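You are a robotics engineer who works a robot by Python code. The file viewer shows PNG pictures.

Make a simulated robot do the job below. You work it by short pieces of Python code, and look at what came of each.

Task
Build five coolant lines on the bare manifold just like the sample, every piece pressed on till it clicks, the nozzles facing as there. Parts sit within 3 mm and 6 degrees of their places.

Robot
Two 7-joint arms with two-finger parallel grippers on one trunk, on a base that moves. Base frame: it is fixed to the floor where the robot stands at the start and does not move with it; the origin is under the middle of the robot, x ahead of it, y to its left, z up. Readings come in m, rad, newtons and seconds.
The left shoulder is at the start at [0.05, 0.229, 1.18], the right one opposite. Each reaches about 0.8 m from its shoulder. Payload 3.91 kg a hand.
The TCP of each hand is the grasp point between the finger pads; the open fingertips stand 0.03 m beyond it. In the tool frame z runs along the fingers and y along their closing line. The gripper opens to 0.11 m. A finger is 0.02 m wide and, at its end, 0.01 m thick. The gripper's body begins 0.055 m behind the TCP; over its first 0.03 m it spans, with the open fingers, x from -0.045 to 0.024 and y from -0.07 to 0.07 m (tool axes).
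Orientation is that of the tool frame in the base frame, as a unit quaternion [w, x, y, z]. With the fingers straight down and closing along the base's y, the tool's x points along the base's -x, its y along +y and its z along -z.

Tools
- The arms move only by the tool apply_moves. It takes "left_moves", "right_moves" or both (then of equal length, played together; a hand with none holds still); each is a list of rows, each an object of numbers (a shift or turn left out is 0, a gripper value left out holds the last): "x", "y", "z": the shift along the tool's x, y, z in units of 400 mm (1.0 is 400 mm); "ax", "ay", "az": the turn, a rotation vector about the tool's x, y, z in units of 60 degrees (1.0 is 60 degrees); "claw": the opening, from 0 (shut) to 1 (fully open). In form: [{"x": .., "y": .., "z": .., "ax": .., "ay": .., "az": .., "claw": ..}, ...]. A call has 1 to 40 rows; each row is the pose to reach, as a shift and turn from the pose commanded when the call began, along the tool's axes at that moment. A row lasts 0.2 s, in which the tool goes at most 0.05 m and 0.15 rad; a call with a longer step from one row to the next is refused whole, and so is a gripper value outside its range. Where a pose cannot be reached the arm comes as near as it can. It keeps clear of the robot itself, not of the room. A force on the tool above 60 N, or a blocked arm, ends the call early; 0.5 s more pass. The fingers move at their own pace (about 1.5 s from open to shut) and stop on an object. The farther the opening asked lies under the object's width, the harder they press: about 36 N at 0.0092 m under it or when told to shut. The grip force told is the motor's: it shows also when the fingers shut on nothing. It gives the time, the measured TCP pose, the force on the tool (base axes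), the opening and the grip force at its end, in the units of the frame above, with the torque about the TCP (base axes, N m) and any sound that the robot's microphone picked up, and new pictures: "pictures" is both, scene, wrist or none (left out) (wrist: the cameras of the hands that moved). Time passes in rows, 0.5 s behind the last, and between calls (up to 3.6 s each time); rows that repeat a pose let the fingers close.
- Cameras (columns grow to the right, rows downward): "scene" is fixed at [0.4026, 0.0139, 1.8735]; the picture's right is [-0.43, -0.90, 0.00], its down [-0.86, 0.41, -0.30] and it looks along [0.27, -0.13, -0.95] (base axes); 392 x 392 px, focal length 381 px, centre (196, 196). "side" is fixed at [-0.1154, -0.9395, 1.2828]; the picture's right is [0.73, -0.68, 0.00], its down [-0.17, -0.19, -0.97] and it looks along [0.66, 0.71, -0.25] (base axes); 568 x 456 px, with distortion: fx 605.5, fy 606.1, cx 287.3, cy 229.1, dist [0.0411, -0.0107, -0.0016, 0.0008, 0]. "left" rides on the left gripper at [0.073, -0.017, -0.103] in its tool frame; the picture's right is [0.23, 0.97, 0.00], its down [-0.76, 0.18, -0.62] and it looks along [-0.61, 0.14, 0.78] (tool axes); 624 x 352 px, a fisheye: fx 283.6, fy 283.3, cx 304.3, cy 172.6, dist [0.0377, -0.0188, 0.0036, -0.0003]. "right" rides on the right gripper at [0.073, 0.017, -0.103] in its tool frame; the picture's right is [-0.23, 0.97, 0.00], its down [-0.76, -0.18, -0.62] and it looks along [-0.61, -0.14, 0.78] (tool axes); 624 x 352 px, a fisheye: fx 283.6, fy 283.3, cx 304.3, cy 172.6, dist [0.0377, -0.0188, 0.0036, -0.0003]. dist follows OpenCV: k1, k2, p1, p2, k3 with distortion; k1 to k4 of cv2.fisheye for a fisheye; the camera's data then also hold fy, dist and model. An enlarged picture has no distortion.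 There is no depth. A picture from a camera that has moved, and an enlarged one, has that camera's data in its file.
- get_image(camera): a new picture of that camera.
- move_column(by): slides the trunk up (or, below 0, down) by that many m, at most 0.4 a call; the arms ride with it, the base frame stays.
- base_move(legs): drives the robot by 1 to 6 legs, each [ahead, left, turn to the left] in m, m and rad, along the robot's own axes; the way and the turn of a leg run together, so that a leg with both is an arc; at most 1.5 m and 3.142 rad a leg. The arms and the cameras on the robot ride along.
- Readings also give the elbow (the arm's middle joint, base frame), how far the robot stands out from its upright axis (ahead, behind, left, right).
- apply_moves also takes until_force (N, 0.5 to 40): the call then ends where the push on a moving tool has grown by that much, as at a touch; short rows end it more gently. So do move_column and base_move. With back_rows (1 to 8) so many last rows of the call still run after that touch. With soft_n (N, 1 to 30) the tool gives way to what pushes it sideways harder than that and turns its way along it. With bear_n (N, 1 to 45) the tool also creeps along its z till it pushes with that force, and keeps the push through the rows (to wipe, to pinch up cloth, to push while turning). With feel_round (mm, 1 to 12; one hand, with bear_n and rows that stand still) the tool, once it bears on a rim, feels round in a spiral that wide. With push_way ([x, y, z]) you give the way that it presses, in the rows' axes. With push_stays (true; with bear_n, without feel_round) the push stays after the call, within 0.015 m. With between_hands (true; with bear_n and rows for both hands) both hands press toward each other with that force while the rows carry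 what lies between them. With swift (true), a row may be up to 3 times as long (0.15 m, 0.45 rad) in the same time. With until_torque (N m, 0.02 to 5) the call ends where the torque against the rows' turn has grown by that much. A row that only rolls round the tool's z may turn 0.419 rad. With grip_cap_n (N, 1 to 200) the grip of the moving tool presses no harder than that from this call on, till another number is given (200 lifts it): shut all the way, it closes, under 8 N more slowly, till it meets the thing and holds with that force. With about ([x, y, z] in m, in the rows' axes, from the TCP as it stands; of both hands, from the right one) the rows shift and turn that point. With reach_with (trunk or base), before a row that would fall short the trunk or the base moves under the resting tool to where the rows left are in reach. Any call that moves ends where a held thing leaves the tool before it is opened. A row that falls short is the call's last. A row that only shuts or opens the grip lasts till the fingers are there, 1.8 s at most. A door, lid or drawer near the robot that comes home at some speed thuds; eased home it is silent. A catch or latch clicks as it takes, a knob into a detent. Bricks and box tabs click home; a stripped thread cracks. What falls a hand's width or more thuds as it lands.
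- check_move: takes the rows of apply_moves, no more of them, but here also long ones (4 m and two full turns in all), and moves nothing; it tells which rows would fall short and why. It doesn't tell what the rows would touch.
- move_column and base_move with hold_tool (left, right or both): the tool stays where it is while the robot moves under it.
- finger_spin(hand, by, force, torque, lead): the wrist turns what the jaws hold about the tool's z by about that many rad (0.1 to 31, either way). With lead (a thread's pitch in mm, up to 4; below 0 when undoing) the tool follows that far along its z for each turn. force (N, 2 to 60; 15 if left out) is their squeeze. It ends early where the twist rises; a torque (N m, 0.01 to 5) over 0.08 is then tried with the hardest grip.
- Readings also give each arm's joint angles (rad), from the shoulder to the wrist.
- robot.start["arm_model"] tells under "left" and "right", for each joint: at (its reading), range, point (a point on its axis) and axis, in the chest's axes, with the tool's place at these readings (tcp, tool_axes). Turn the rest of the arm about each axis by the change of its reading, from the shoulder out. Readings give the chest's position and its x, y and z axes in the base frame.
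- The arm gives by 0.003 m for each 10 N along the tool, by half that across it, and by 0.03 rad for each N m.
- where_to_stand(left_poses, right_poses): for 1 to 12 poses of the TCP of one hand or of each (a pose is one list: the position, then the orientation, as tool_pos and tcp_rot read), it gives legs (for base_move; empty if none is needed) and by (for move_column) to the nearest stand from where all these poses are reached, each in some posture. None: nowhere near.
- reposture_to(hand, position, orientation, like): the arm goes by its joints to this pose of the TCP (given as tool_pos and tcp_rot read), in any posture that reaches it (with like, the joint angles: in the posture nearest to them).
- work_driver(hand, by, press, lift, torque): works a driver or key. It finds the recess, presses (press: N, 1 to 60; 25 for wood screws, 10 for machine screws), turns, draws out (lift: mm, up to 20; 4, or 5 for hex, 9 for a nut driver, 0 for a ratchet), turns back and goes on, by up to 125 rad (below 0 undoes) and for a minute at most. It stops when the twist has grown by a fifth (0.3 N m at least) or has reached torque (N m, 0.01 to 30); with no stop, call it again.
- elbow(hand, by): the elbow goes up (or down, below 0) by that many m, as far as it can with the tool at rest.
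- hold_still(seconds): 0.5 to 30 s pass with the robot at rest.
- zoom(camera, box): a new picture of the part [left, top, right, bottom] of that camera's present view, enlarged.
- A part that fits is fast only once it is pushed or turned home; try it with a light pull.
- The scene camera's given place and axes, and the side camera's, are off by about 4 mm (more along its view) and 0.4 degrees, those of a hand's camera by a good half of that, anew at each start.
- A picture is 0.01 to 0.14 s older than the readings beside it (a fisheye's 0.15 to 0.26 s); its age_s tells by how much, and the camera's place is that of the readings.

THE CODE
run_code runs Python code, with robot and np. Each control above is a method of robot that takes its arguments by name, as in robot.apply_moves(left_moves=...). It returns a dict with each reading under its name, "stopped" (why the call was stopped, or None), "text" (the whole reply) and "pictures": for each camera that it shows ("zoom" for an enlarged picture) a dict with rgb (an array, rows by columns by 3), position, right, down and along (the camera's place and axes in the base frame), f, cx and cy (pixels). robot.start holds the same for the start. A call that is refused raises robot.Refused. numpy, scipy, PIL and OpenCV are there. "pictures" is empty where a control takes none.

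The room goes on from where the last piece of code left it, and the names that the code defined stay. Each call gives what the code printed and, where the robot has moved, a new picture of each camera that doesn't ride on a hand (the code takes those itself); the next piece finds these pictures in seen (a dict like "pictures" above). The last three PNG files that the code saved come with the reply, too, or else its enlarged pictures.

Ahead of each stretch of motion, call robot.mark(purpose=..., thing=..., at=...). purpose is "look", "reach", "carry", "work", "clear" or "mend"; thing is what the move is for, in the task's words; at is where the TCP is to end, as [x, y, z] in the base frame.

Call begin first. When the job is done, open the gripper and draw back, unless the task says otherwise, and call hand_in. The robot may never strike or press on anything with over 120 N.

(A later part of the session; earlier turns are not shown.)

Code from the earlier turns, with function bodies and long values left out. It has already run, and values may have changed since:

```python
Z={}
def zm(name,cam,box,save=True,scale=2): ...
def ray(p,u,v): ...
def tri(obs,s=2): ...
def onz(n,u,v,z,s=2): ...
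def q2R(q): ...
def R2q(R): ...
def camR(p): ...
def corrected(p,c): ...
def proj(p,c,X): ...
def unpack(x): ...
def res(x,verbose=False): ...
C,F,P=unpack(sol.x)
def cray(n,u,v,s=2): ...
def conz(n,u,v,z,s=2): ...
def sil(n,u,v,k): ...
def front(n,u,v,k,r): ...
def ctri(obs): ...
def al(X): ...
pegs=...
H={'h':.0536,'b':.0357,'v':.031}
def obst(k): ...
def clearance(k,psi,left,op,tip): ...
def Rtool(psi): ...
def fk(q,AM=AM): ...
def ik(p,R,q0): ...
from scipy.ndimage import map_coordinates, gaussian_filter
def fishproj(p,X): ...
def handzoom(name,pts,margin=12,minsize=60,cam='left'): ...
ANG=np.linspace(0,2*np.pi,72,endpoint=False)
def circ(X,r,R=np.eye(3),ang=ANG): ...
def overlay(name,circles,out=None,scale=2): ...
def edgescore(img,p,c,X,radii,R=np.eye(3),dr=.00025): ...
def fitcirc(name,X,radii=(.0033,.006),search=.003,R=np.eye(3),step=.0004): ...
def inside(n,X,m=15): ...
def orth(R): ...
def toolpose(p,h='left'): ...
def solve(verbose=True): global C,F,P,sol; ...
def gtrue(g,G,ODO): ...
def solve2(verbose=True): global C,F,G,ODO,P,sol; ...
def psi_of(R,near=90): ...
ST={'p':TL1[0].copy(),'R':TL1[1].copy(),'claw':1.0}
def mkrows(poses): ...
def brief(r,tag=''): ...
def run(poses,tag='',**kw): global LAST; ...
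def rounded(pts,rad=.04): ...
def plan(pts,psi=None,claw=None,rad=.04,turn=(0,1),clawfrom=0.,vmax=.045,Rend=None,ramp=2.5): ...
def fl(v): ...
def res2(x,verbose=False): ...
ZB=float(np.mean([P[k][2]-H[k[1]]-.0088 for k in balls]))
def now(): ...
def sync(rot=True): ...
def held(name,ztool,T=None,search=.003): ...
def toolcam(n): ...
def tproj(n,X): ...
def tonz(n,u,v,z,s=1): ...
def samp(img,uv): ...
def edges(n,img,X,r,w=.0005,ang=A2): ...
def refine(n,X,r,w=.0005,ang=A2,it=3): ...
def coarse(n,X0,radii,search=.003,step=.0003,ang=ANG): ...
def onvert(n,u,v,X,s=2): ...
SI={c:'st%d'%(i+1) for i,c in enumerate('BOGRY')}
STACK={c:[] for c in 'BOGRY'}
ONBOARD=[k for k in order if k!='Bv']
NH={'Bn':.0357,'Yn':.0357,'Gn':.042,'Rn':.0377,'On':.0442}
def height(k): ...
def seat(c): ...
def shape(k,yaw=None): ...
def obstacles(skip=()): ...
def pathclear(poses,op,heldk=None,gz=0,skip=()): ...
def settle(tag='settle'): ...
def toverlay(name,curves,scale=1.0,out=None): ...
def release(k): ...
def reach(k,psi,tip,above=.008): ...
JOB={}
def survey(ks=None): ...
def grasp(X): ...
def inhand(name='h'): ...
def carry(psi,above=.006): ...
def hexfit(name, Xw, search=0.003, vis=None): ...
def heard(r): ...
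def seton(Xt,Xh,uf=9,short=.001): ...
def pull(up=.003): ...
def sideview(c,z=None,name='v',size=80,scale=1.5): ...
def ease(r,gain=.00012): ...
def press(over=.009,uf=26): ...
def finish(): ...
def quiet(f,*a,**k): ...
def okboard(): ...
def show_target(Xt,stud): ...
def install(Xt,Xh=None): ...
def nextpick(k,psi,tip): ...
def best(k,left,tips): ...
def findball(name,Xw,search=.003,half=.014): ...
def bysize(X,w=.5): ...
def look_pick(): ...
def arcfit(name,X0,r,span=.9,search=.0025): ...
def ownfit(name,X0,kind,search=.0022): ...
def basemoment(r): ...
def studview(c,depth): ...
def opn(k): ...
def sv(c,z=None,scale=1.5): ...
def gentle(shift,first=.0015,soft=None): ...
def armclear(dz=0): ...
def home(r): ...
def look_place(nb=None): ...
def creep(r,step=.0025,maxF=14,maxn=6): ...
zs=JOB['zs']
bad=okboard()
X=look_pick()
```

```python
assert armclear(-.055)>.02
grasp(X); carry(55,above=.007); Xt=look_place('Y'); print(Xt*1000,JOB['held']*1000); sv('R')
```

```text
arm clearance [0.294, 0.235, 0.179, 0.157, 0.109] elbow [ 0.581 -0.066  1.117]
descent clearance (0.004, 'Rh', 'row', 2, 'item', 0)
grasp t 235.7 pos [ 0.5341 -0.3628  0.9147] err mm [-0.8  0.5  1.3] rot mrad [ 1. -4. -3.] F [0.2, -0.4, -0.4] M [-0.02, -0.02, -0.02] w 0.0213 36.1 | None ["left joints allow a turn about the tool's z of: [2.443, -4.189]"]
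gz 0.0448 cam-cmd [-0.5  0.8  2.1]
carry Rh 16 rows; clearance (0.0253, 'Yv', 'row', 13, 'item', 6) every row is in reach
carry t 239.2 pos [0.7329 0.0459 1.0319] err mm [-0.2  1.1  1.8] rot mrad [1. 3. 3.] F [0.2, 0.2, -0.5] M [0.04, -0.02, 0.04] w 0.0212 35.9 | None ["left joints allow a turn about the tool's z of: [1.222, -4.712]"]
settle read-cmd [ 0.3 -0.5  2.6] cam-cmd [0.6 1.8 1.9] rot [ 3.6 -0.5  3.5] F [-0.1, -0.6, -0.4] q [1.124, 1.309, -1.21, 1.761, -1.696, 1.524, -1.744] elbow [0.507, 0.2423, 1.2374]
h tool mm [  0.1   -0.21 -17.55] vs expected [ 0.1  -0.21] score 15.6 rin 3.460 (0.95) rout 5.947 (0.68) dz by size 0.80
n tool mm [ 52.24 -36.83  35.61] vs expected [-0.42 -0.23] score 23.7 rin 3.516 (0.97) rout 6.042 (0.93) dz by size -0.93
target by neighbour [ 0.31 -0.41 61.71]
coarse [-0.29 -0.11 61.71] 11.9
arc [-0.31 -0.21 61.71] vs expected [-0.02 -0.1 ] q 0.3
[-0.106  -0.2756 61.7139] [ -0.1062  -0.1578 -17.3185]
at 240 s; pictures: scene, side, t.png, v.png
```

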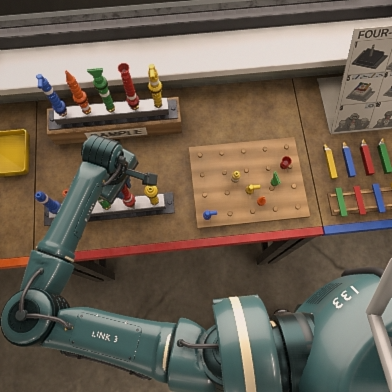

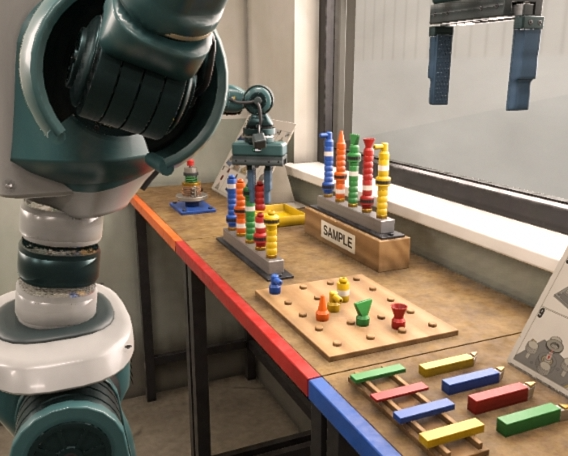

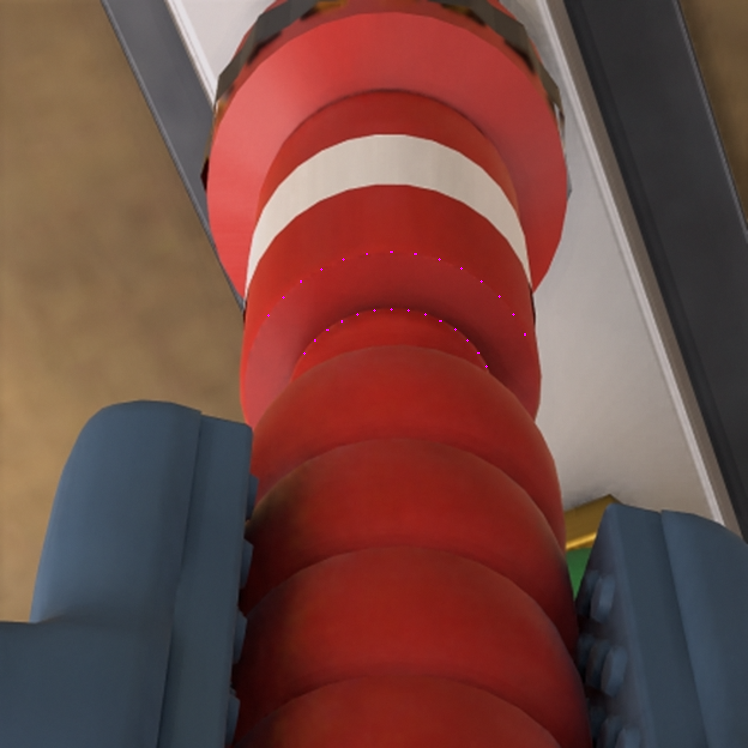

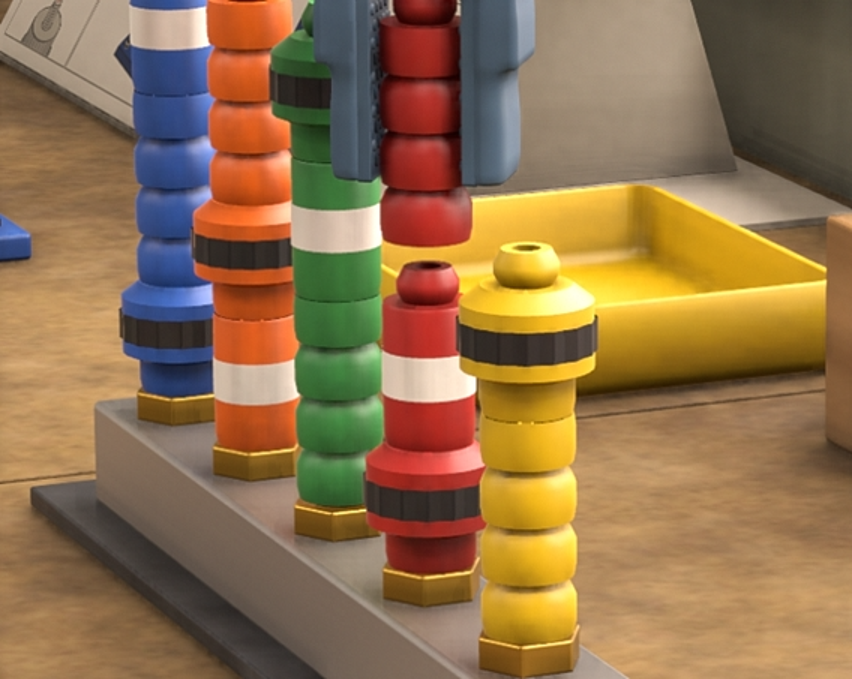

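```python
def creep(r,maxF=12,maxn=8,soft=1.0):
    for i in range(maxn):
        Fz=r['left_wrist_force'][2]
        if heard(r) or Fz>maxF: break
        Fxy=np.array(r['left_wrist_force'][:2]); n=np.linalg.norm(Fxy); e=np.clip(Fxy*.00015,-.0006,.0006) if n>1.4 else np.zeros(2)
        if n>=2.2 and i<2: dz=[.0004]
        elif ST['p'][2]-JOB['zs']>0 and Fz<1.5: dz=[.0016,.0032]
        else: dz=[.0009,.0018]
        r=run([(ST['p']+np.r_[e,-d],ST['R'],None) for d in dz],'press',soft_n=soft); print('   base moment',basemoment(r).round(2),'cmd-zs',round((ST['p'][2]-JOB['zs'])*1000,1))
    return r
def home(r,dopull=True):
    r=creep(r); hs=' '.join(heard(r)); assert 'snap' in hs and 'pop' not in hs,'no clean snap'
    if not dopull: return r
    zn=ST['p'][2]+max(r['left_wrist_force'][2],0)*.00045
    z0=ST['p'][2]; poses=[(np.r_[ST['p'][:2],z0+(zn+.0010-z0)*wi],ST['R'],None) for wi in (.4,.75,1)]
    r=run(poses,'pull',soft_n=1.0); print('   base moment',basemoment(r).round(2)); assert not heard(r),'sound in pull'
    if r['left_wrist_force'][2]>-1.2:
        r=run([(ST['p']+[0,0,.0008],ST['R'],None)],'pull',soft_n=1.0); assert not heard(r),'sound in pull'
    assert r['left_wrist_force'][2]<-1.2,'pull not felt'
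    return r
gentle([0,-.0001],soft=1.0); sv('R')
X=nextpick('Yb',58,.011)
```

```text
shift mm [ 0.  -0.1]
set on t 241.6 pos [0.7327 0.0445 1.0184] err mm [-0.8 -0.7  2.7] rot mrad [0. 1. 3.] F [-0.6, -0.6, 2.3] M [0.0, 0.01, 0.01] w 0.0212 35.3 | None ["left joints allow a turn about the tool's z of: [1.222, -4.712]"]
   base moment [ 0.07 -0.06]
press t 242.3 pos [0.7322 0.0444 1.0157] err mm [-1.3 -0.8  1.8] rot mrad [-1. -2.  2.] F [-0.4, 0.2, 4.0] M [-0.02, 0.03, 0.05] w 0.0212 36.3 | None ["left joints allow a turn about the tool's z of: [1.222, -4.712]", 'heard: snap']
   base moment [-0.04 -0.01] cmd-zs -0.3
pull t 243.2 pos [0.7321 0.0443 1.0157] err mm [-1.4 -0.9 -1. ] rot mrad [ 1. -1.  2.] F [0.3, 0.6, -2.3] M [-0.03, -0.09, -0.02] w 0.0212 36.0 | None ["left joints allow a turn about the tool's z of: [1.222, -4.712]"]
   base moment [-0.1  -0.06]
release t 244.8 pos [0.7353 0.0447 1.0732] err mm [ 1.8 -0.5  1.4] rot mrad [-1. -2.  2.] F [0.0, -0.1, 0.2] M [0.01, 0.02, -0.01] w 0.033 0.2 | None ["left joints allow a turn about the tool's z of: [1.222, -4.712]"]
changed or hidden: {}
reach Yb 11 rows; clearance (0.0111, 'Yb', 'row', 10, 'item', 0) every row is in reach
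hover t 247.4 pos [ 0.682  -0.2447  0.9512] err mm [ 0.6  0.6 -0.7] rot mrad [ 4.  1. -7.] F [0.3, -1.1, -0.6] M [-0.03, 0.02, 0.02] w 0.0312 0.0 | None ["left joints allow a turn about the tool's z of: [1.92, -4.538]"]
settle read-cmd [ 0.7  0.7 -0.4] cam-cmd [ 1.1  0.1 -1.5] rot [ 3.7  0.8 -5.9] F [0.6, -0.8, -1.2] q [1.094, 0.536, -1.339, 1.6, -1.976, 1.56, -1.117] elbow [0.6011, 0.0407, 1.1527]
a2 tool mm [ 0.32  0.01 37.24] vs expected [-0.43 -0.12] score 18.1 rin 3.489 (0.94) rout 6.008 (0.62) dz by size 0.01
at 248 s; pictures: scene, side, v.png, a.png
```

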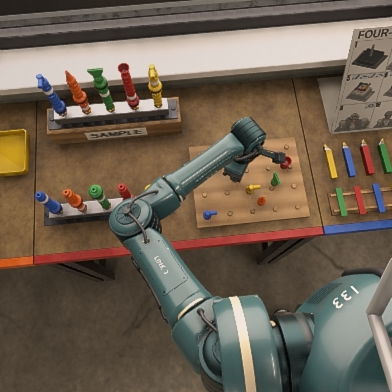

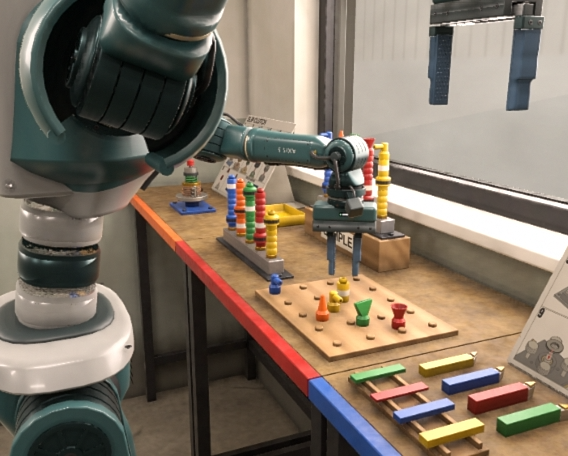

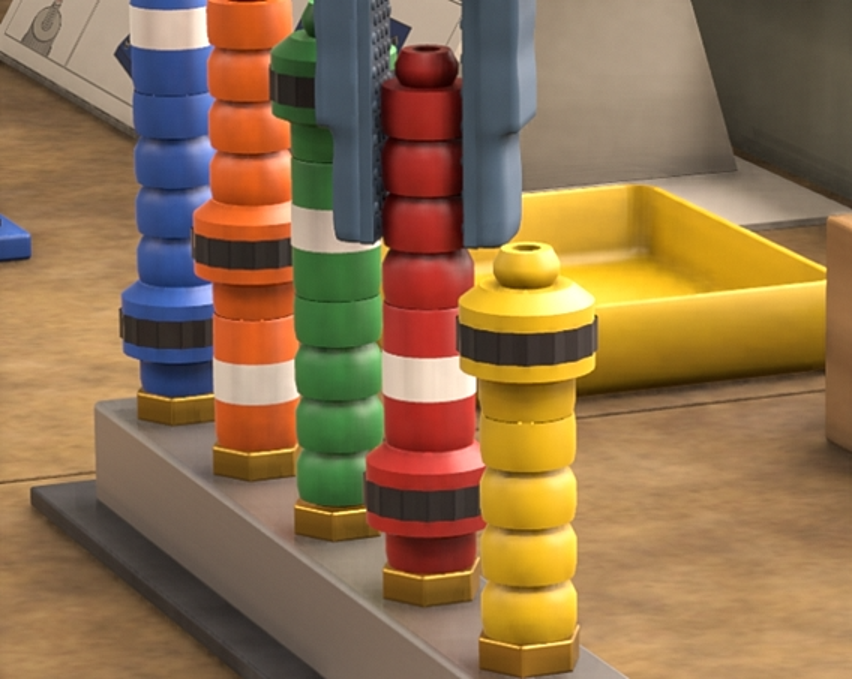

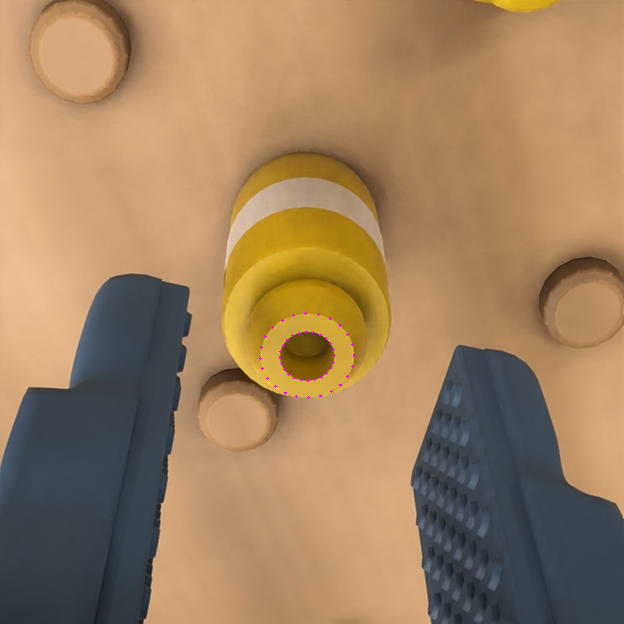

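```python
assert armclear(-.042)>.02
grasp(X); carry(58,above=.007); Xt=look_place(); print(Xt*1000,JOB['held']*1000); sv('Y',scale=2)
```

```text
arm clearance [0.216, 0.166, 0.125, 0.09, 0.087] elbow [0.594 0.039 1.137]
descent clearance (0.004, 'Yb', 'row', 3, 'item', 0)
grasp t 249.5 pos [ 0.6825 -0.2458  0.9121] err mm [ 1.1 -0.5  1.7] rot mrad [3. 3. 1.] F [0.7, -0.8, 0.8] M [-0.03, -0.01, 0.02] w 0.0205 36.2 | None ["left joints allow a turn about the tool's z of: [1.92, -4.538]"]
gz 0.0416 cam-cmd [ 1.7 -0.6  0.7]
carry Yb 11 rows; clearance (0.0291, 'Yn', 'row', 0, 'item', 0) every row is in reach
carry t 252.1 pos [ 0.7108 -0.0138  1.0417] err mm [-1.1  1.2 -3.1] rot mrad [-3.  1.  1.] F [0.6, 1.2, -0.2] M [0.02, 0.01, -0.03] w 0.0205 35.7 | None ["left joints allow a turn about the tool's z of: [1.396, -4.538]"]
settle read-cmd [-1.1  0.8 -2.7] cam-cmd [-0.1  0.1 -2. ] rot [-0.7 -0.3  3.3] F [0.5, 0.1, -0.7] q [1.114, 1.211, -1.157, 1.874, -1.724, 1.599, -1.499] elbow [0.5259, 0.2185, 1.2248]
h tool mm [ 0.7  -0.03 -2.9 ] vs expected [ 0.7  -0.03] score 19.0 rin 3.489 (0.95) rout 5.997 (0.77) dz by size 0.09
coarse [-0.66 -0.15 55.76] 22.8
arc [-0.47 -0.19 59.76] vs expected [ 0.18 -0.04] q 0.73
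[-0.4743 -0.189  55.7552] [ 0.6787 -0.029  -2.8711]
at 253 s; pictures: scene, side, t.png, v.png
```

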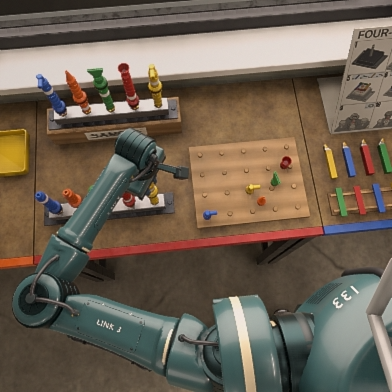

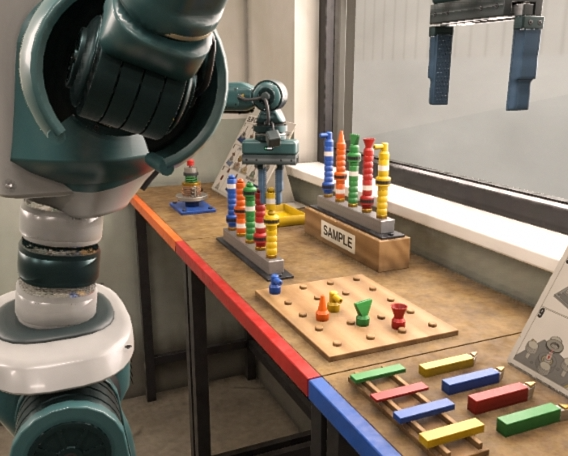

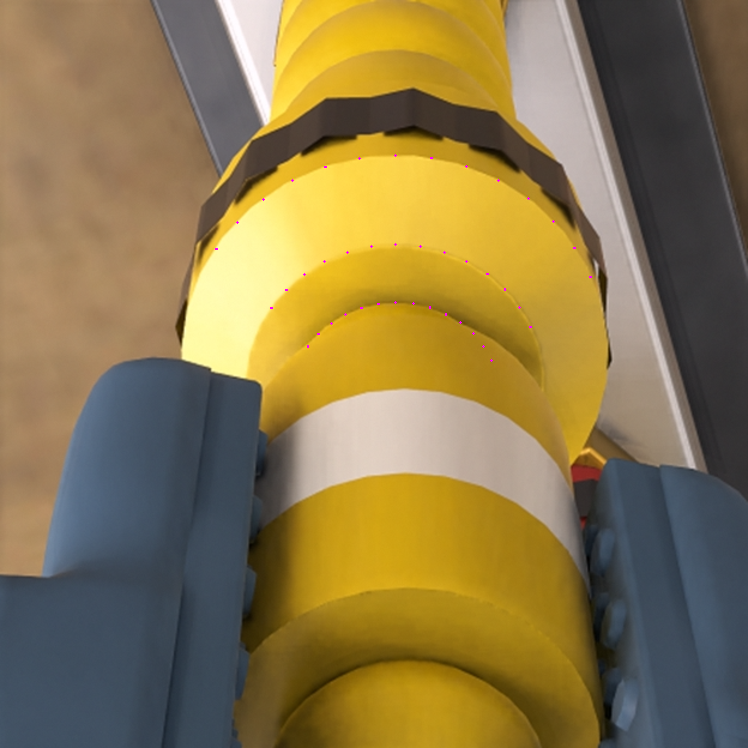

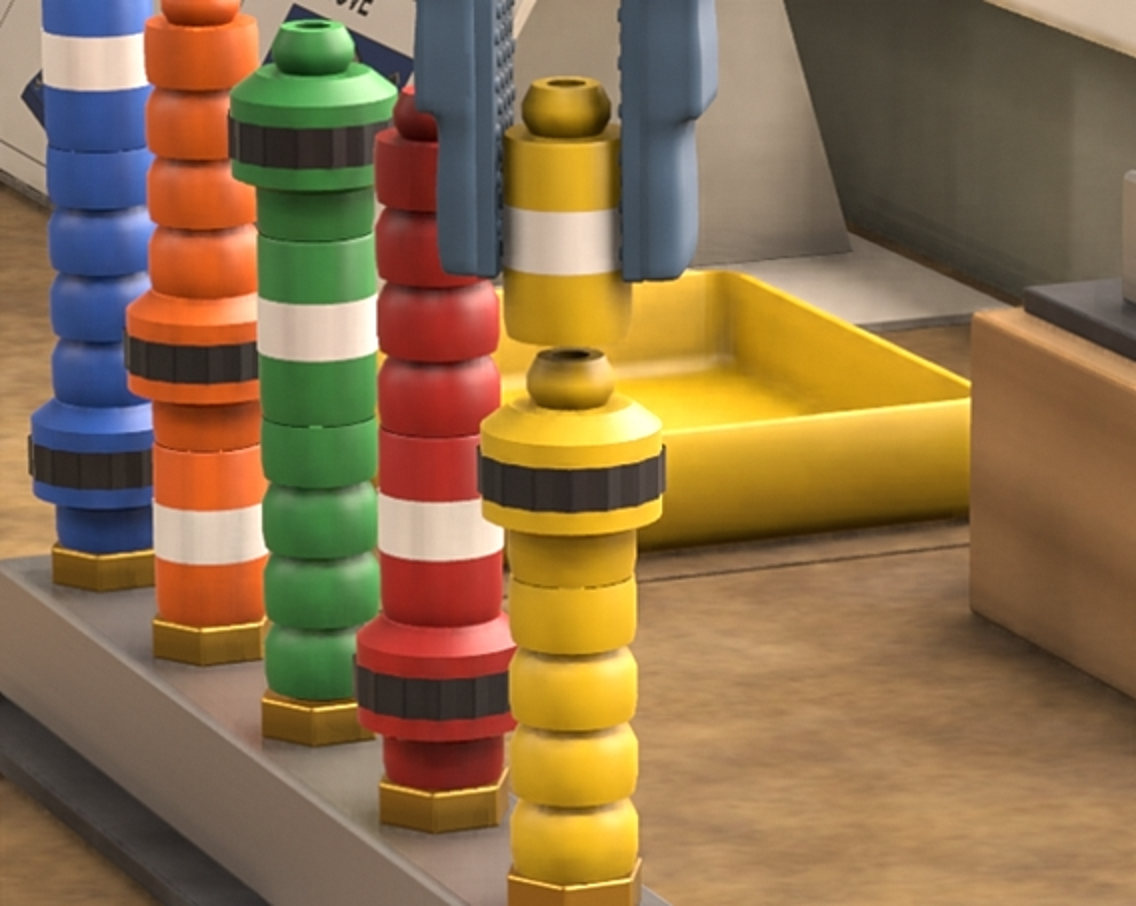

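```python
def gapfit(c,vb,vt,u,s=2,rb=.0105):
    S=P[SI[c]]; o,d=cray('v',u,vb,s); a=S[:2]-o[:2]; n=np.linalg.norm(d[:2]); zb=(o+d*((a@d[:2])/n-rb)/n)[2]; zt=onvert('v',u,vt,S,s)[0]
    print('held bottom z %.4f ball top z %.4f (model %.4f) gap %.2f; model gap %.2f'%(zb,zt,seat(c)+.0088,(zb-zt)*1000,(ST['p'][2]-JOB['gz']-seat(c)-.0088)*1000))
    ST['p'][2]=seat(c)+.0088+JOB['gz']+zb-zt
    X0=ST['R'].T@(np.r_[S[:2],seat(c)]-ST['p']); Xt=ownfit('t',X0,STACK[c][-1][1]); print('shift',(Xt-JOB['held'])[:2]*1000); return Xt
Xt=gapfit('Y',347,356,568)
```

```text
held bottom z 1.0009 ball top z 0.9969 (model 0.9961) gap 4.02; model gap 5.35
coarse [-0.16 -0.35 54.42] 23.2
arc [-0.02 -0.3  58.42] vs expected [0.14 0.04] q 0.8
shift [-0.6946 -0.2741]
at 253 s; pictures: t.png
```

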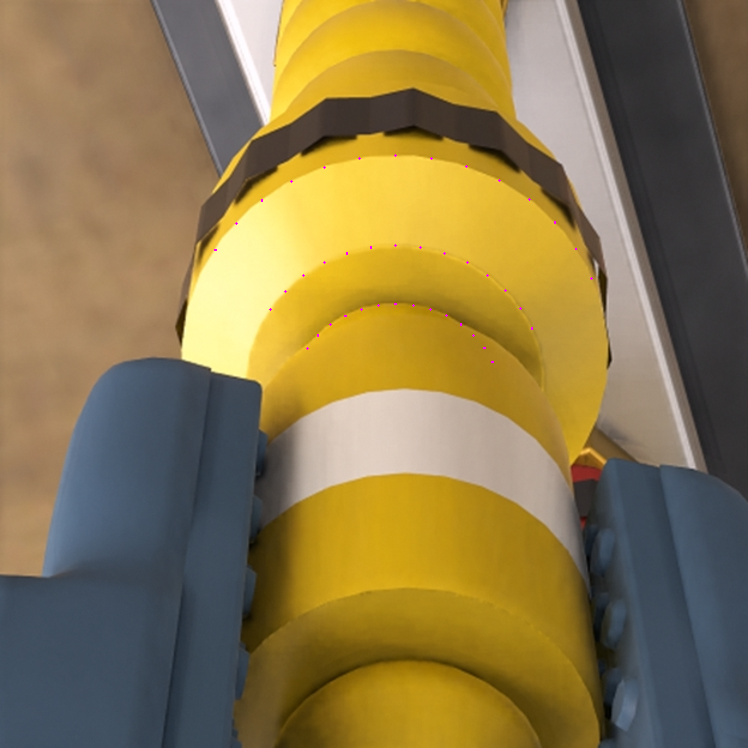

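```python
gentle([-.0006,-.00025],soft=1.0); finish(); sv('R',z=.97,scale=2)
print(okboard())
pegs=[p for p in pegs]
ps3=list(range(50,271,10)); print('   ',' '.join('%3d'%p for p in ps3))
for seq in (['Rn','Gn','Yn','On','Bn'],['Rn','On','Gn','Bn','Yn']):
    left=list(ONBOARD)
    for k in seq:
        print(k,' ',' '.join('%3d'%round(clearance(k,p,left,opn(k),.003)[0]*1000) for p in ps3)); left.remove(k)
    print()
```

```text
shift mm [-0.6  -0.25]
set on t 254.4 pos [ 0.712  -0.0153  1.0309] err mm [-0.1 -0.8  0.5] rot mrad [-2. -1.  2.] F [0.0, -0.4, 1.2] M [0.04, 0.0, -0.02] w 0.0205 35.9 | None ["left joints allow a turn about the tool's z of: [1.396, -4.538]"]
   base moment [0.09 0.  ]
press t 255.1 pos [ 0.712  -0.0144  1.0304] err mm [-0.1  0.1  3.2] rot mrad [-1. -2.  2.] F [-0.5, 0.1, 5.1] M [0.0, 0.02, 0.04] w 0.0205 36.2 | None ["left joints allow a turn about the tool's z of: [1.396, -4.538]", 'heard: snap']
   base moment [-0.01 -0.04] cmd-zs -1.7
pull t 255.9 pos [ 0.7121 -0.0143  1.0305] err mm [0.  0.2 0. ] rot mrad [-2. -1.  2.] F [0.2, -0.5, -1.2] M [0.02, -0.02, 0.01] w 0.0205 35.7 | None ["left joints allow a turn about the tool's z of: [1.396, -4.538]"]
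   base moment [0.08 0.01]
Traceback (most recent call last):
  File "code89", line 2, in <module>
    gentle([-.0006,-.00025],soft=1.0); finish(); sv('R',z=.97,scale=2)
    ~~~~~~^^^^^^^^^^^^^^^^^^^^^^^^^^^
  File "code73", line 15, in gentle
    return home(r)
  File "code86", line 20, in home
    assert r['left_wrist_force'][2]<-1.2,'pull not felt'
           ^^^^^^^^^^^^^^^^^^^^^^^^^^^^^
AssertionError: pull not felt
at 256 s; pictures: scene, side
```

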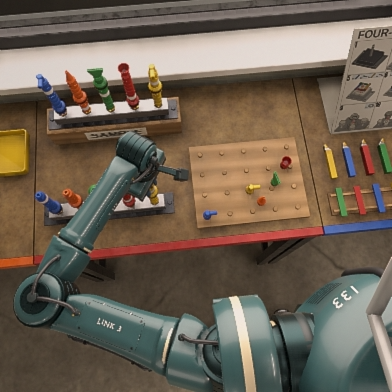

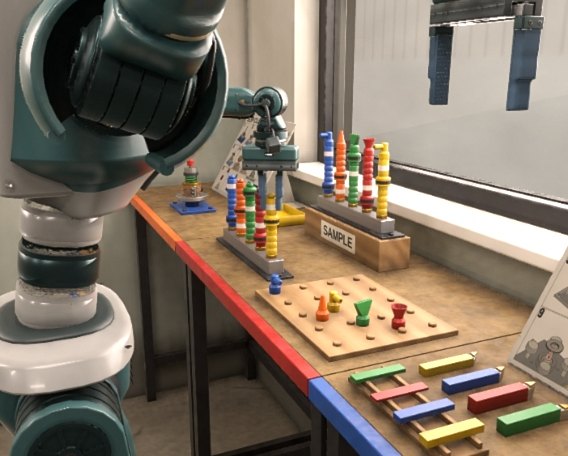

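```python
r=run([(ST['p']+[0,0,.0007],ST['R'],None)],'pull',soft_n=1.0)
assert not heard(r) and r['left_wrist_force'][2]<-1.3
finish(); sv('R',z=.97,scale=2)
print(okboard())
ps3=list(range(50,271,10)); print('   ',' '.join('%3d'%p for p in ps3))
for seq in (['Rn','Gn','Yn','On','Bn'],['Rn','On','Gn','Bn','Yn']):
    left=list(ONBOARD)
    for k in seq:
        print(k,' ',' '.join('%3d'%round(clearance(k,p,left,opn(k),.003)[0]*1000) for p in ps3)); left.remove(k)
    print()
```

```text
pull t 256.4 pos [ 0.7122 -0.0142  1.0305] err mm [ 0.1  0.3 -0.7] rot mrad [-2. -1.  2.] F [1.1, -0.4, -4.1] M [0.02, -0.07, 0.03] w 0.0205 36.3 | None ["left joints allow a turn about the tool's z of: [1.396, -4.538]"]
release t 258.1 pos [ 0.7125 -0.0155  1.0723] err mm [ 0.4 -1.   0.5] rot mrad [-2. -1.  2.] F [-0.7, 0.3, 0.2] M [0.0, -0.03, 0.0] w 0.0329 0.1 | None ["left joints allow a turn about the tool's z of: [1.396, -4.538]"]
changed or hidden: {}
{}
     50  60  70  80  90 100 110 120 130 140 150 160 170 180 190 200 210 220 230 240 250 260 270
Rn     7  10  11   8   5   2   0  -3  -4  -5  -6  -6  -6  -5  -3  -1   1   4   7  10  11   8   5
Gn    -7  -7  -7  -7  -5  -2   0   4   7  10  12   9   5   2  -1  -4  -7  -7  -7  -7  -7  -7  -5
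Yn    22  19  16  12   8   6   5   6   6   5   5   7  10  14  18  21  24  25  22  19  16  12   8
On     5   3   4   6  10  14  18  20  24  22  19  16  13   9   5   3   4   5   5   3   4   6  10
Bn    26  24  23  24  25  25  24  24  26  29  28  27  28  29  28  27  28  29  26  24  23  24  25

Rn     7  10  11   8   5   2   0  -3  -4  -5  -6  -6  -6  -5  -3  -1   1   4   7  10  11   8   5
On     5   3   1  -2   0   0  -1  -1   1   3   5   7  10   9   5   3   4   5   5   3   1  -2   0
Gn    -7  -7  -7  -7  -5  -2   0   4   7  10  12   9   5   2  -1  -4  -7  -7  -7  -7  -7  -7  -5
Bn    26  24  23  24  25  25  24  24  26  29  28  27  28  29  28  27  28  29  26  24  23  24  25
Yn    26  24  23  24  25  24  23  23  25  28  26  26  27  28  27  26  27  29  26  24  23  24  25
at 258 s; pictures: scene, side, v.png
```

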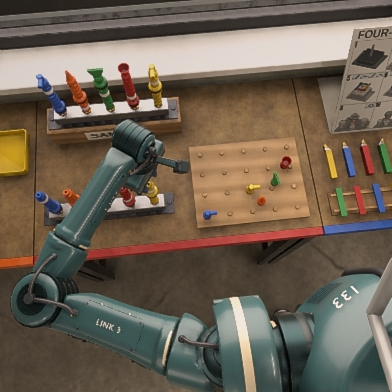

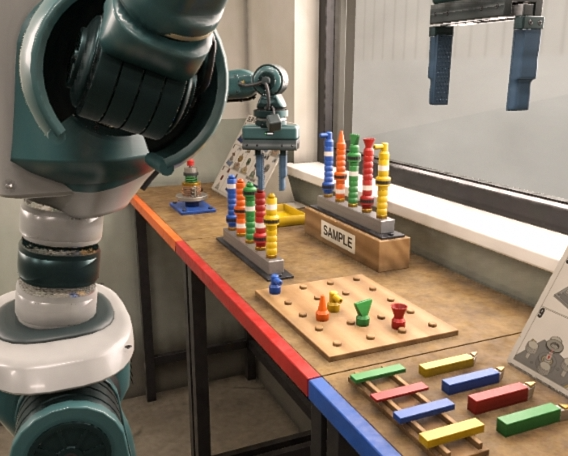

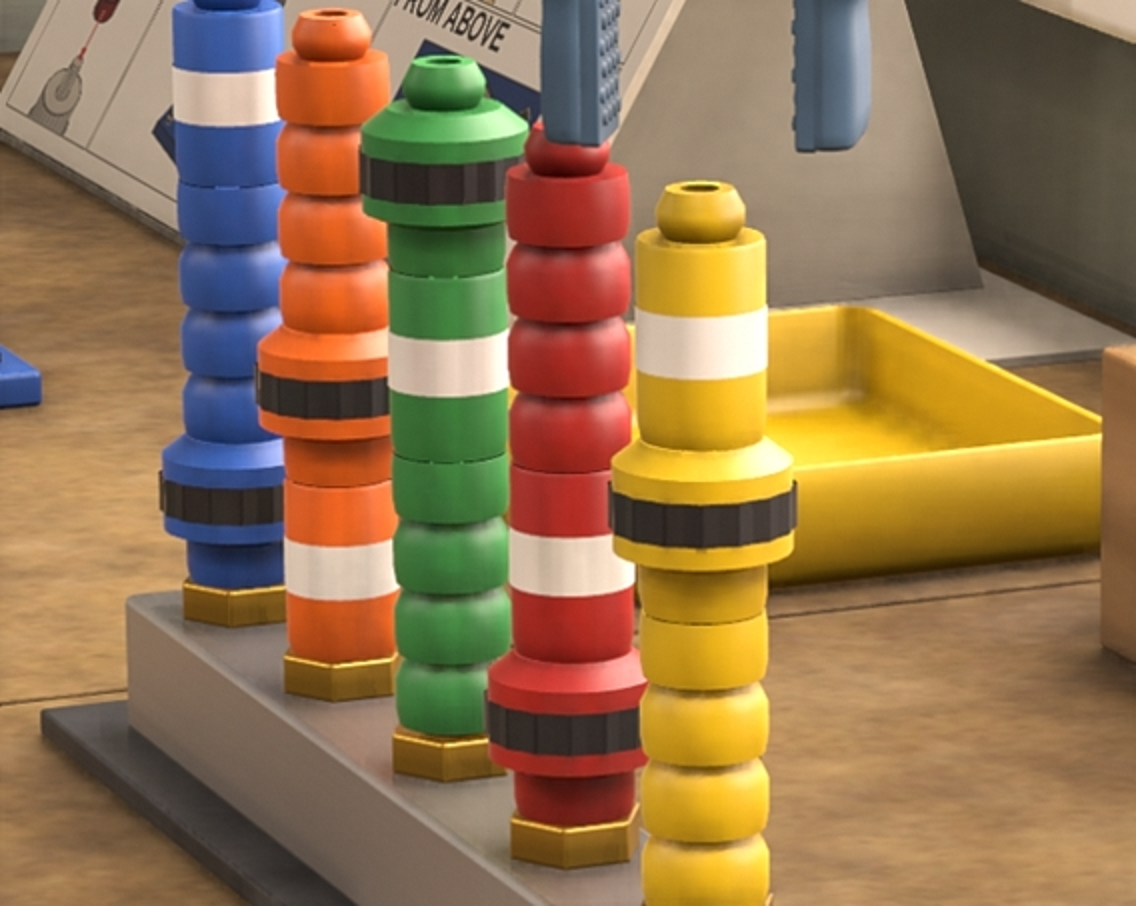

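```python
for c,u,v in [('O',331,16),('G',445,62),('Y',701,189)]: print(c,onvert('v',u,v,P[SI[c]]),seat(c)+.0088)
H.update(h=.0540,b=.0360,v=.0313); print(seat('Y')+.0088)
for k in NH: print(k,P[k][2]-ZB)
def nozview(name='a',half=.024):
    k=JOB['k']; X0=ST['R'].T@(np.r_[P[k][:2],ZB+.013]-ST['p']); T=now()
    handzoom(name,[T[0]+T[1]@(X0+[sx*half,sy*half,-.012]) for sx in(1,-1) for sy in(1,-1)],margin=4); return X0
reach('Rn',68,.003); X0=nozview(); print(X0*1000)
Xr,sc=coarse('a',X0-[0,0,.0247],(.0138,),.003); a=refine('a',Xr,.0138,w=.0005); print('rim',a[0]*1000,a[1]*1000,a[2])
toverlay('a',[circ(a[0],a[1],ang=ANG[::2]),circ(a[0]+[0,0,.0247],.0113,ang=np.linspace(-1.2,1,12)),circ(a[0]+[0,0,.0377],.0108,ang=np.linspace(-1.2,1,12))],scale=1.5)
```

```text
O (np.float64(1.0330407066613205), np.float64(-0.0036438589219398316)) 1.031786382718693
G (np.float64(1.034432209764629), np.float64(0.18143673292633045)) 1.031786382718693
Y (np.float64(1.033195802385412), np.float64(0.12597129904385754)) 1.031786382718693
1.032786382718693
Bn 0.03589501442258258
Yn 0.03590564087298087
Gn 0.04211391797571851
Rn 0.037818859220307255
On 0.04390880583920875
reach Rn 12 rows; clearance (0.0087, 'Rn', 'row', 11, 'item', 1) every row is in reach
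hover t 261.0 pos [ 0.656  -0.3901  0.9475] err mm [-1.6 -1.7  2.4] rot mrad [ 4.  2. -7.] F [-0.1, -0.1, -0.4] M [-0.01, -0.01, 0.03] w 0.0357 0.1 | None ["left joints allow a turn about the tool's z of: [2.094, -4.189]"]
settle read-cmd [-1.4 -1.3  2.6] cam-cmd [-0.1 -0.9  1.6] rot [ 2.3 -0.8 -4. ] F [-0.3, 0.0, -0.1] q [1.152, 0.084, -1.382, 1.189, -2.012, 1.548, -0.89] elbow [0.5898, -0.0968, 1.1531]
[-0.9122  0.0865 64.2828]
rim [-0.9859  0.0883 39.5828] 13.91398266106954 0.525575224049424
at 262 s; pictures: scene, side, a.png
```

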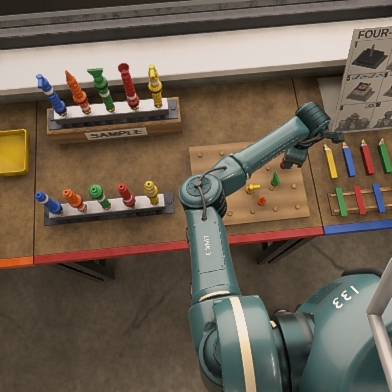

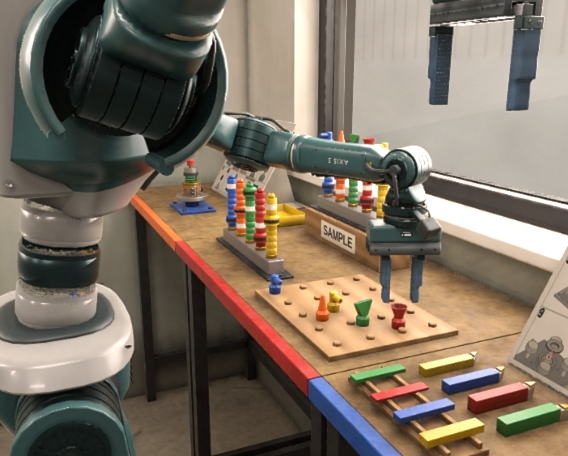

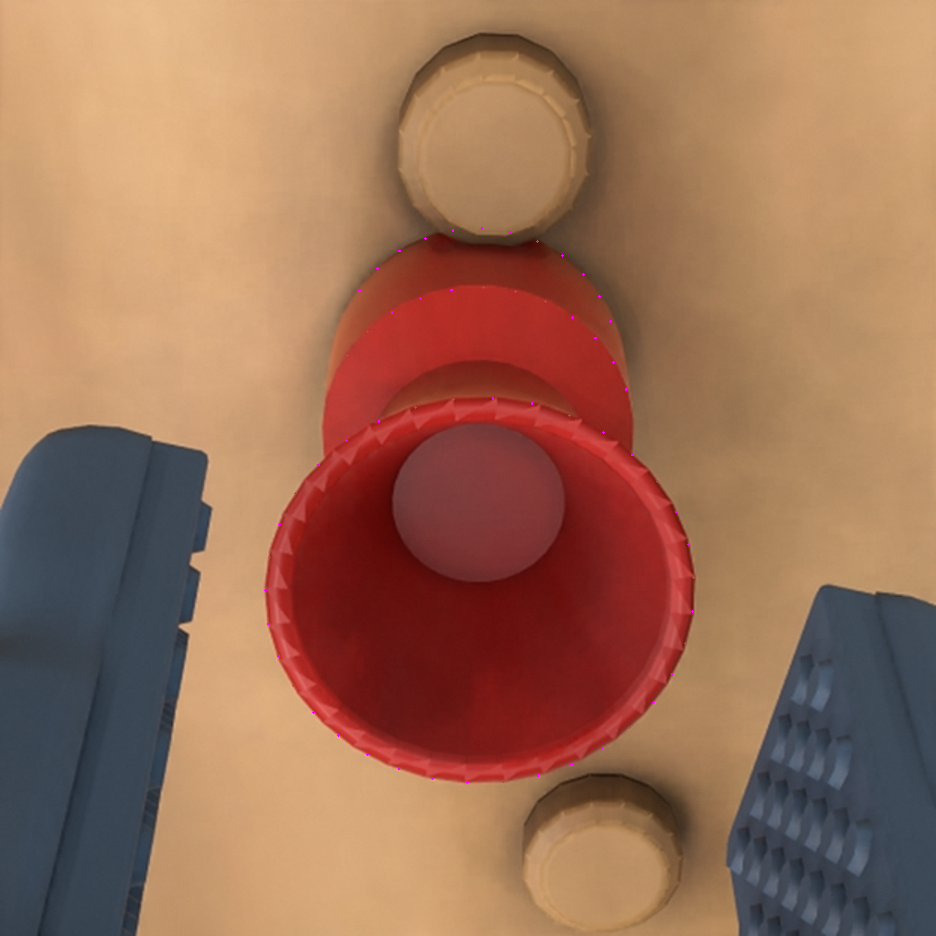

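```python
assert armclear(-.045)>.02
JOB['gz']=.034
grasp(a[0]); carry(55,above=.008)
def noz_held(name='h',guess=(0,0)):
    gz=JOB['gz']; X0=np.array([guess[0],guess[1],gz-.013]); T=now()
    handzoom(name,[T[0]+T[1]@(X0+[sx*.022,sy*.022,-.008]) for sx in(1,-1) for sy in(1,-1)],margin=4)
    ang=np.linspace(-.75,.75,30)-.15; img=gaussian_filter(Z[name]['rgb'].astype(float),(1,1,0)); D=np.array([(i,j,0) for i in np.arange(-.003,.0031,.0001) for j in np.arange(-.0006,.00061,.0001)]); e=np.stack([np.cos(ang),np.sin(ang),0*ang],1); s=0
    for r,dz in ((.0113,0),(.0108,.013)):
        B=X0+[0,0,dz]+D[:,None,:]; f=lambda d:samp(img,tproj(name,B+e[None]*(r+d))); a,b,c,d=f(-.0006),f(-.0002),f(.0002),f(.0006)
        s=s+np.clip(np.linalg.norm(c-b,axis=2)-.5*(np.linalg.norm(b-a,axis=2)+np.linalg.norm(d-c,axis=2)),-4,8).mean(1)
    X=arcfit(name,X0+D[s.argmax()],.0113,span=.8,search=.00001); JOB['held']=X
    toverlay(name,[circ(X,.0113,ang=np.linspace(-1.2,1,12)),circ(X+[0,0,.013],.0108,ang=np.linspace(-1.2,1,12))],scale=1.2); return X
Xh=noz_held(); Xr,sc=coarse('h',Xh-[0,0,.0247],(.0139,),.003); a=refine('h',Xr,.0139,w=.0005); print('rim',a[0]*1000,a[1]*1000,a[2])
Xt=look_place('Y'); print(Xt*1000,JOB['held']*1000); sv('R',scale=2)
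```

```text
arm clearance [0.327, 0.268, 0.211, 0.157, 0.111] elbow [ 0.581 -0.102  1.136]
descent clearance (0.004, 'Rn', 'row', 3, 'item', 3)
grasp t 263.2 pos [ 0.6586 -0.3876  0.9049] err mm [1.  0.8 1.5] rot mrad [ 0.  4. -1.] F [0.3, 0.6, -0.7] M [-0.01, 0.0, 0.0] w 0.0259 36.2 | None ["left joints allow a turn about the tool's z of: [2.094, -4.189]"]
gz 0.0345 cam-cmd [2.1 0.3 0.3]
carry Rn 16 rows; clearance (0.0158, 'Gn', 'row', 1, 'item', 2) every row is in reach
carry t 266.9 pos [0.7332 0.0469 1.0732] err mm [ 0.1  2.1 -2.1] rot mrad [-3.  3. -3.] F [1.2, -0.4, 0.6] M [0.01, 0.01, 0.02] w 0.0259 35.9 | None ["left joints allow a turn about the tool's z of: [1.222, -4.712]"]
settle read-cmd [ 0.1  1.8 -2.1] cam-cmd [ 0.8  1.1 -0.2] rot [-1.3  2.8 -1.6] F [-0.3, 0.6, 0.7] q [1.175, 1.314, -1.141, 1.768, -1.655, 1.635, -1.752] elbow [0.505, 0.2423, 1.2469]
arc [ 0.87  0.03 21.46] vs expected [ 0.07 -0.07] q 0.84
rim [ 0.6383  0.0958 -3.2408] 14.05229651491753 0.332158630350467
n tool mm [ 53.75 -37.29  41.72] vs expected [ 0.91 -0.13] score 23.8 rin 3.530 (0.97) rout 6.066 (0.83) dz by size -1.54
target by neighbour [ 1.91 -0.68 49.32]
coarse [ 1.11 -0.18 49.32] 14.2
arc [ 1.13 -0.19 49.32] vs expected [ 0.02 -0.02] q 0.42
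[ 1.391  -0.3536 49.3222] [ 0.8708  0.0252 21.4592]
at 267 s; pictures: scene, side, h.png, t.png, v.png
```

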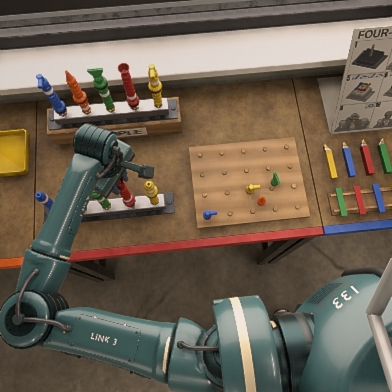

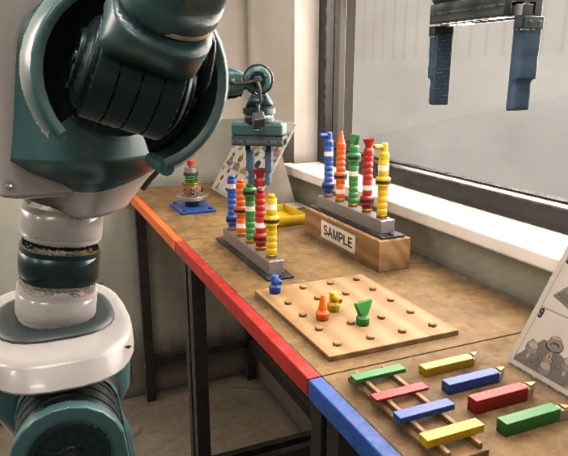

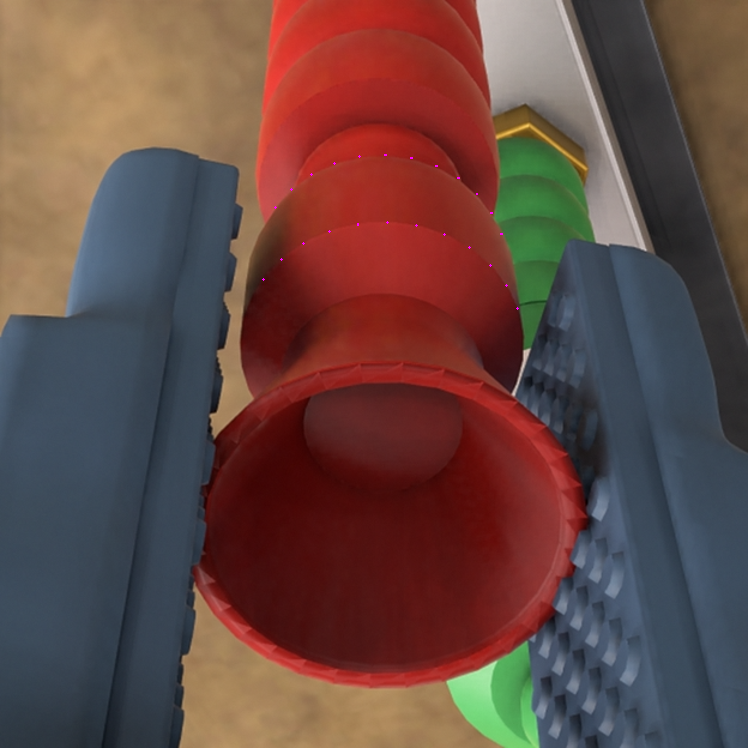

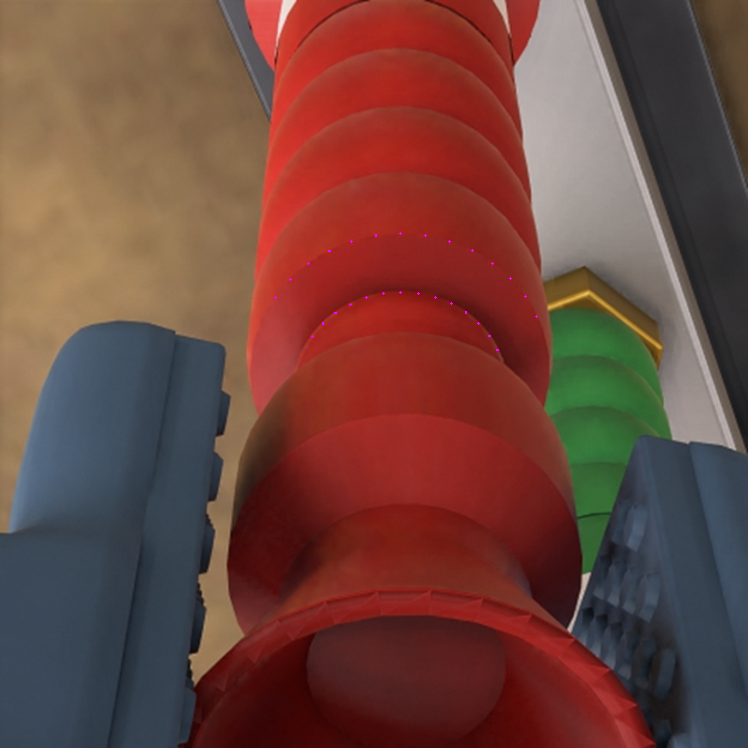

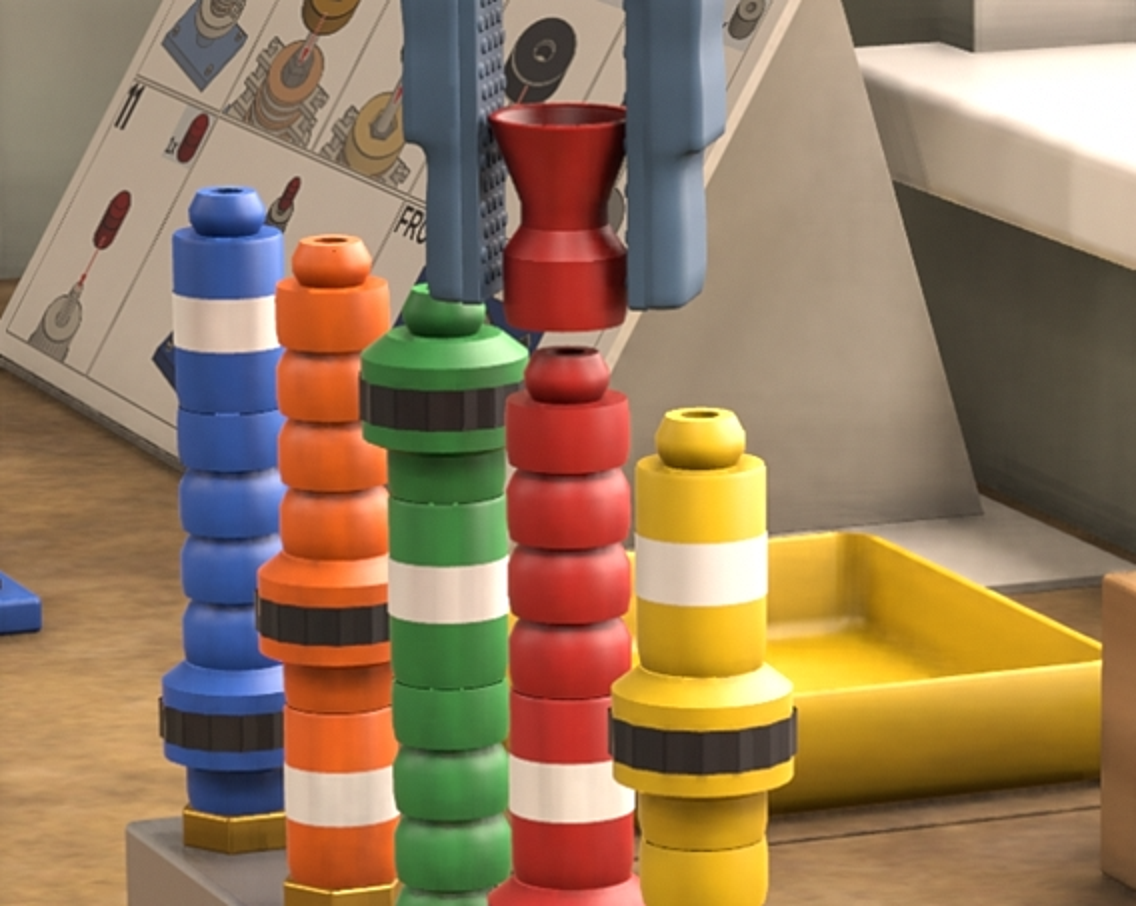

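```python
Xt=gapfit('R',331,352,567,rb=.0108)
sh=(Xt-JOB['held'])[:2]; assert np.linalg.norm(sh)<.0012
def home(r,dopull=True):
    r=creep(r); hs=' '.join(heard(r)); assert 'snap' in hs and 'pop' not in hs,'no clean snap'
    if not dopull: return r
    zn=ST['p'][2]+max(r['left_wrist_force'][2],0)*.00045
    z0=ST['p'][2]; poses=[(np.r_[ST['p'][:2],z0+(zn+.0010-z0)*wi],ST['R'],None) for wi in (.4,.75,1)]
    r=run(poses,'pull',soft_n=1.0); print('   base moment',basemoment(r).round(2)); assert not heard(r),'sound in pull'
    if r['left_wrist_force'][2]>=-1.1:
        r=run([(ST['p']+[0,0,.0006],ST['R'],None)],'pull',soft_n=1.0); assert not heard(r),'sound in pull'
    assert r['left_wrist_force'][2]<-1.1,'pull not felt'
    return r
gentle(sh*.9,soft=1.0); finish(); sv('R',z=.99,scale=2)
```

```text
held bottom z 1.0393 ball top z 1.0334 (model 1.0328) gap 5.92; model gap 6.06
coarse [ 1.15 -0.1  49.18] 14.2
arc [ 1.19 -0.2  49.18] vs expected [ 0.04 -0.1 ] q 0.42
shift [ 0.3192 -0.2284]
shift mm [ 0.29 -0.21]
set on t 269.1 pos [0.7335 0.0453 1.0598] err mm [ 0.1 -0.3 -0.1] rot mrad [-3.  2. -3.] F [-1.7, 0.6, -0.1] M [-0.02, 0.0, 0.0] w 0.0259 35.8 | None ["left joints allow a turn about the tool's z of: [1.222, -4.712]"]
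   base moment [-0.11 -0.26]
press t 269.8 pos [0.7328 0.0449 1.0593] err mm [-0.3 -0.8  2.6] rot mrad [-5.  1. -3.] F [0.5, -0.7, 4.6] M [0.0, 0.03, 0.02] w 0.0259 35.5 | None ["left joints allow a turn about the tool's z of: [1.222, -4.712]", 'heard: snap']
   base moment [0.11 0.11] cmd-zs -1.7
pull t 270.6 pos [0.7329 0.0448 1.0593] err mm [-0.2 -0.9 -0.5] rot mrad [-3.  2. -3.] F [0.5, -0.4, 0.1] M [0.01, -0.01, 0.03] w 0.0259 35.8 | None ["left joints allow a turn about the tool's z of: [1.222, -4.712]"]
   base moment [0.07 0.07]
pull t 271.0 pos [0.7329 0.0448 1.0593] err mm [-0.2 -0.9 -1.1] rot mrad [-3.  2. -3.] F [0.1, -0.2, -1.6] M [-0.02, -0.02, -0.03] w 0.0259 35.9 | None ["left joints allow a turn about the tool's z of: [1.222, -4.712]"]
release t 272.3 pos [0.7313 0.0473 1.1016] err mm [-1.8  1.6 -0.1] rot mrad [-3.  2. -3.] F [-0.9, 0.2, 0.0] M [0.0, 0.02, 0.0] w 0.0381 0.1 | None ["left joints allow a turn about the tool's z of: [1.222, -4.712]"]
at 272 s; pictures: scene, side, t.png, v.png
```

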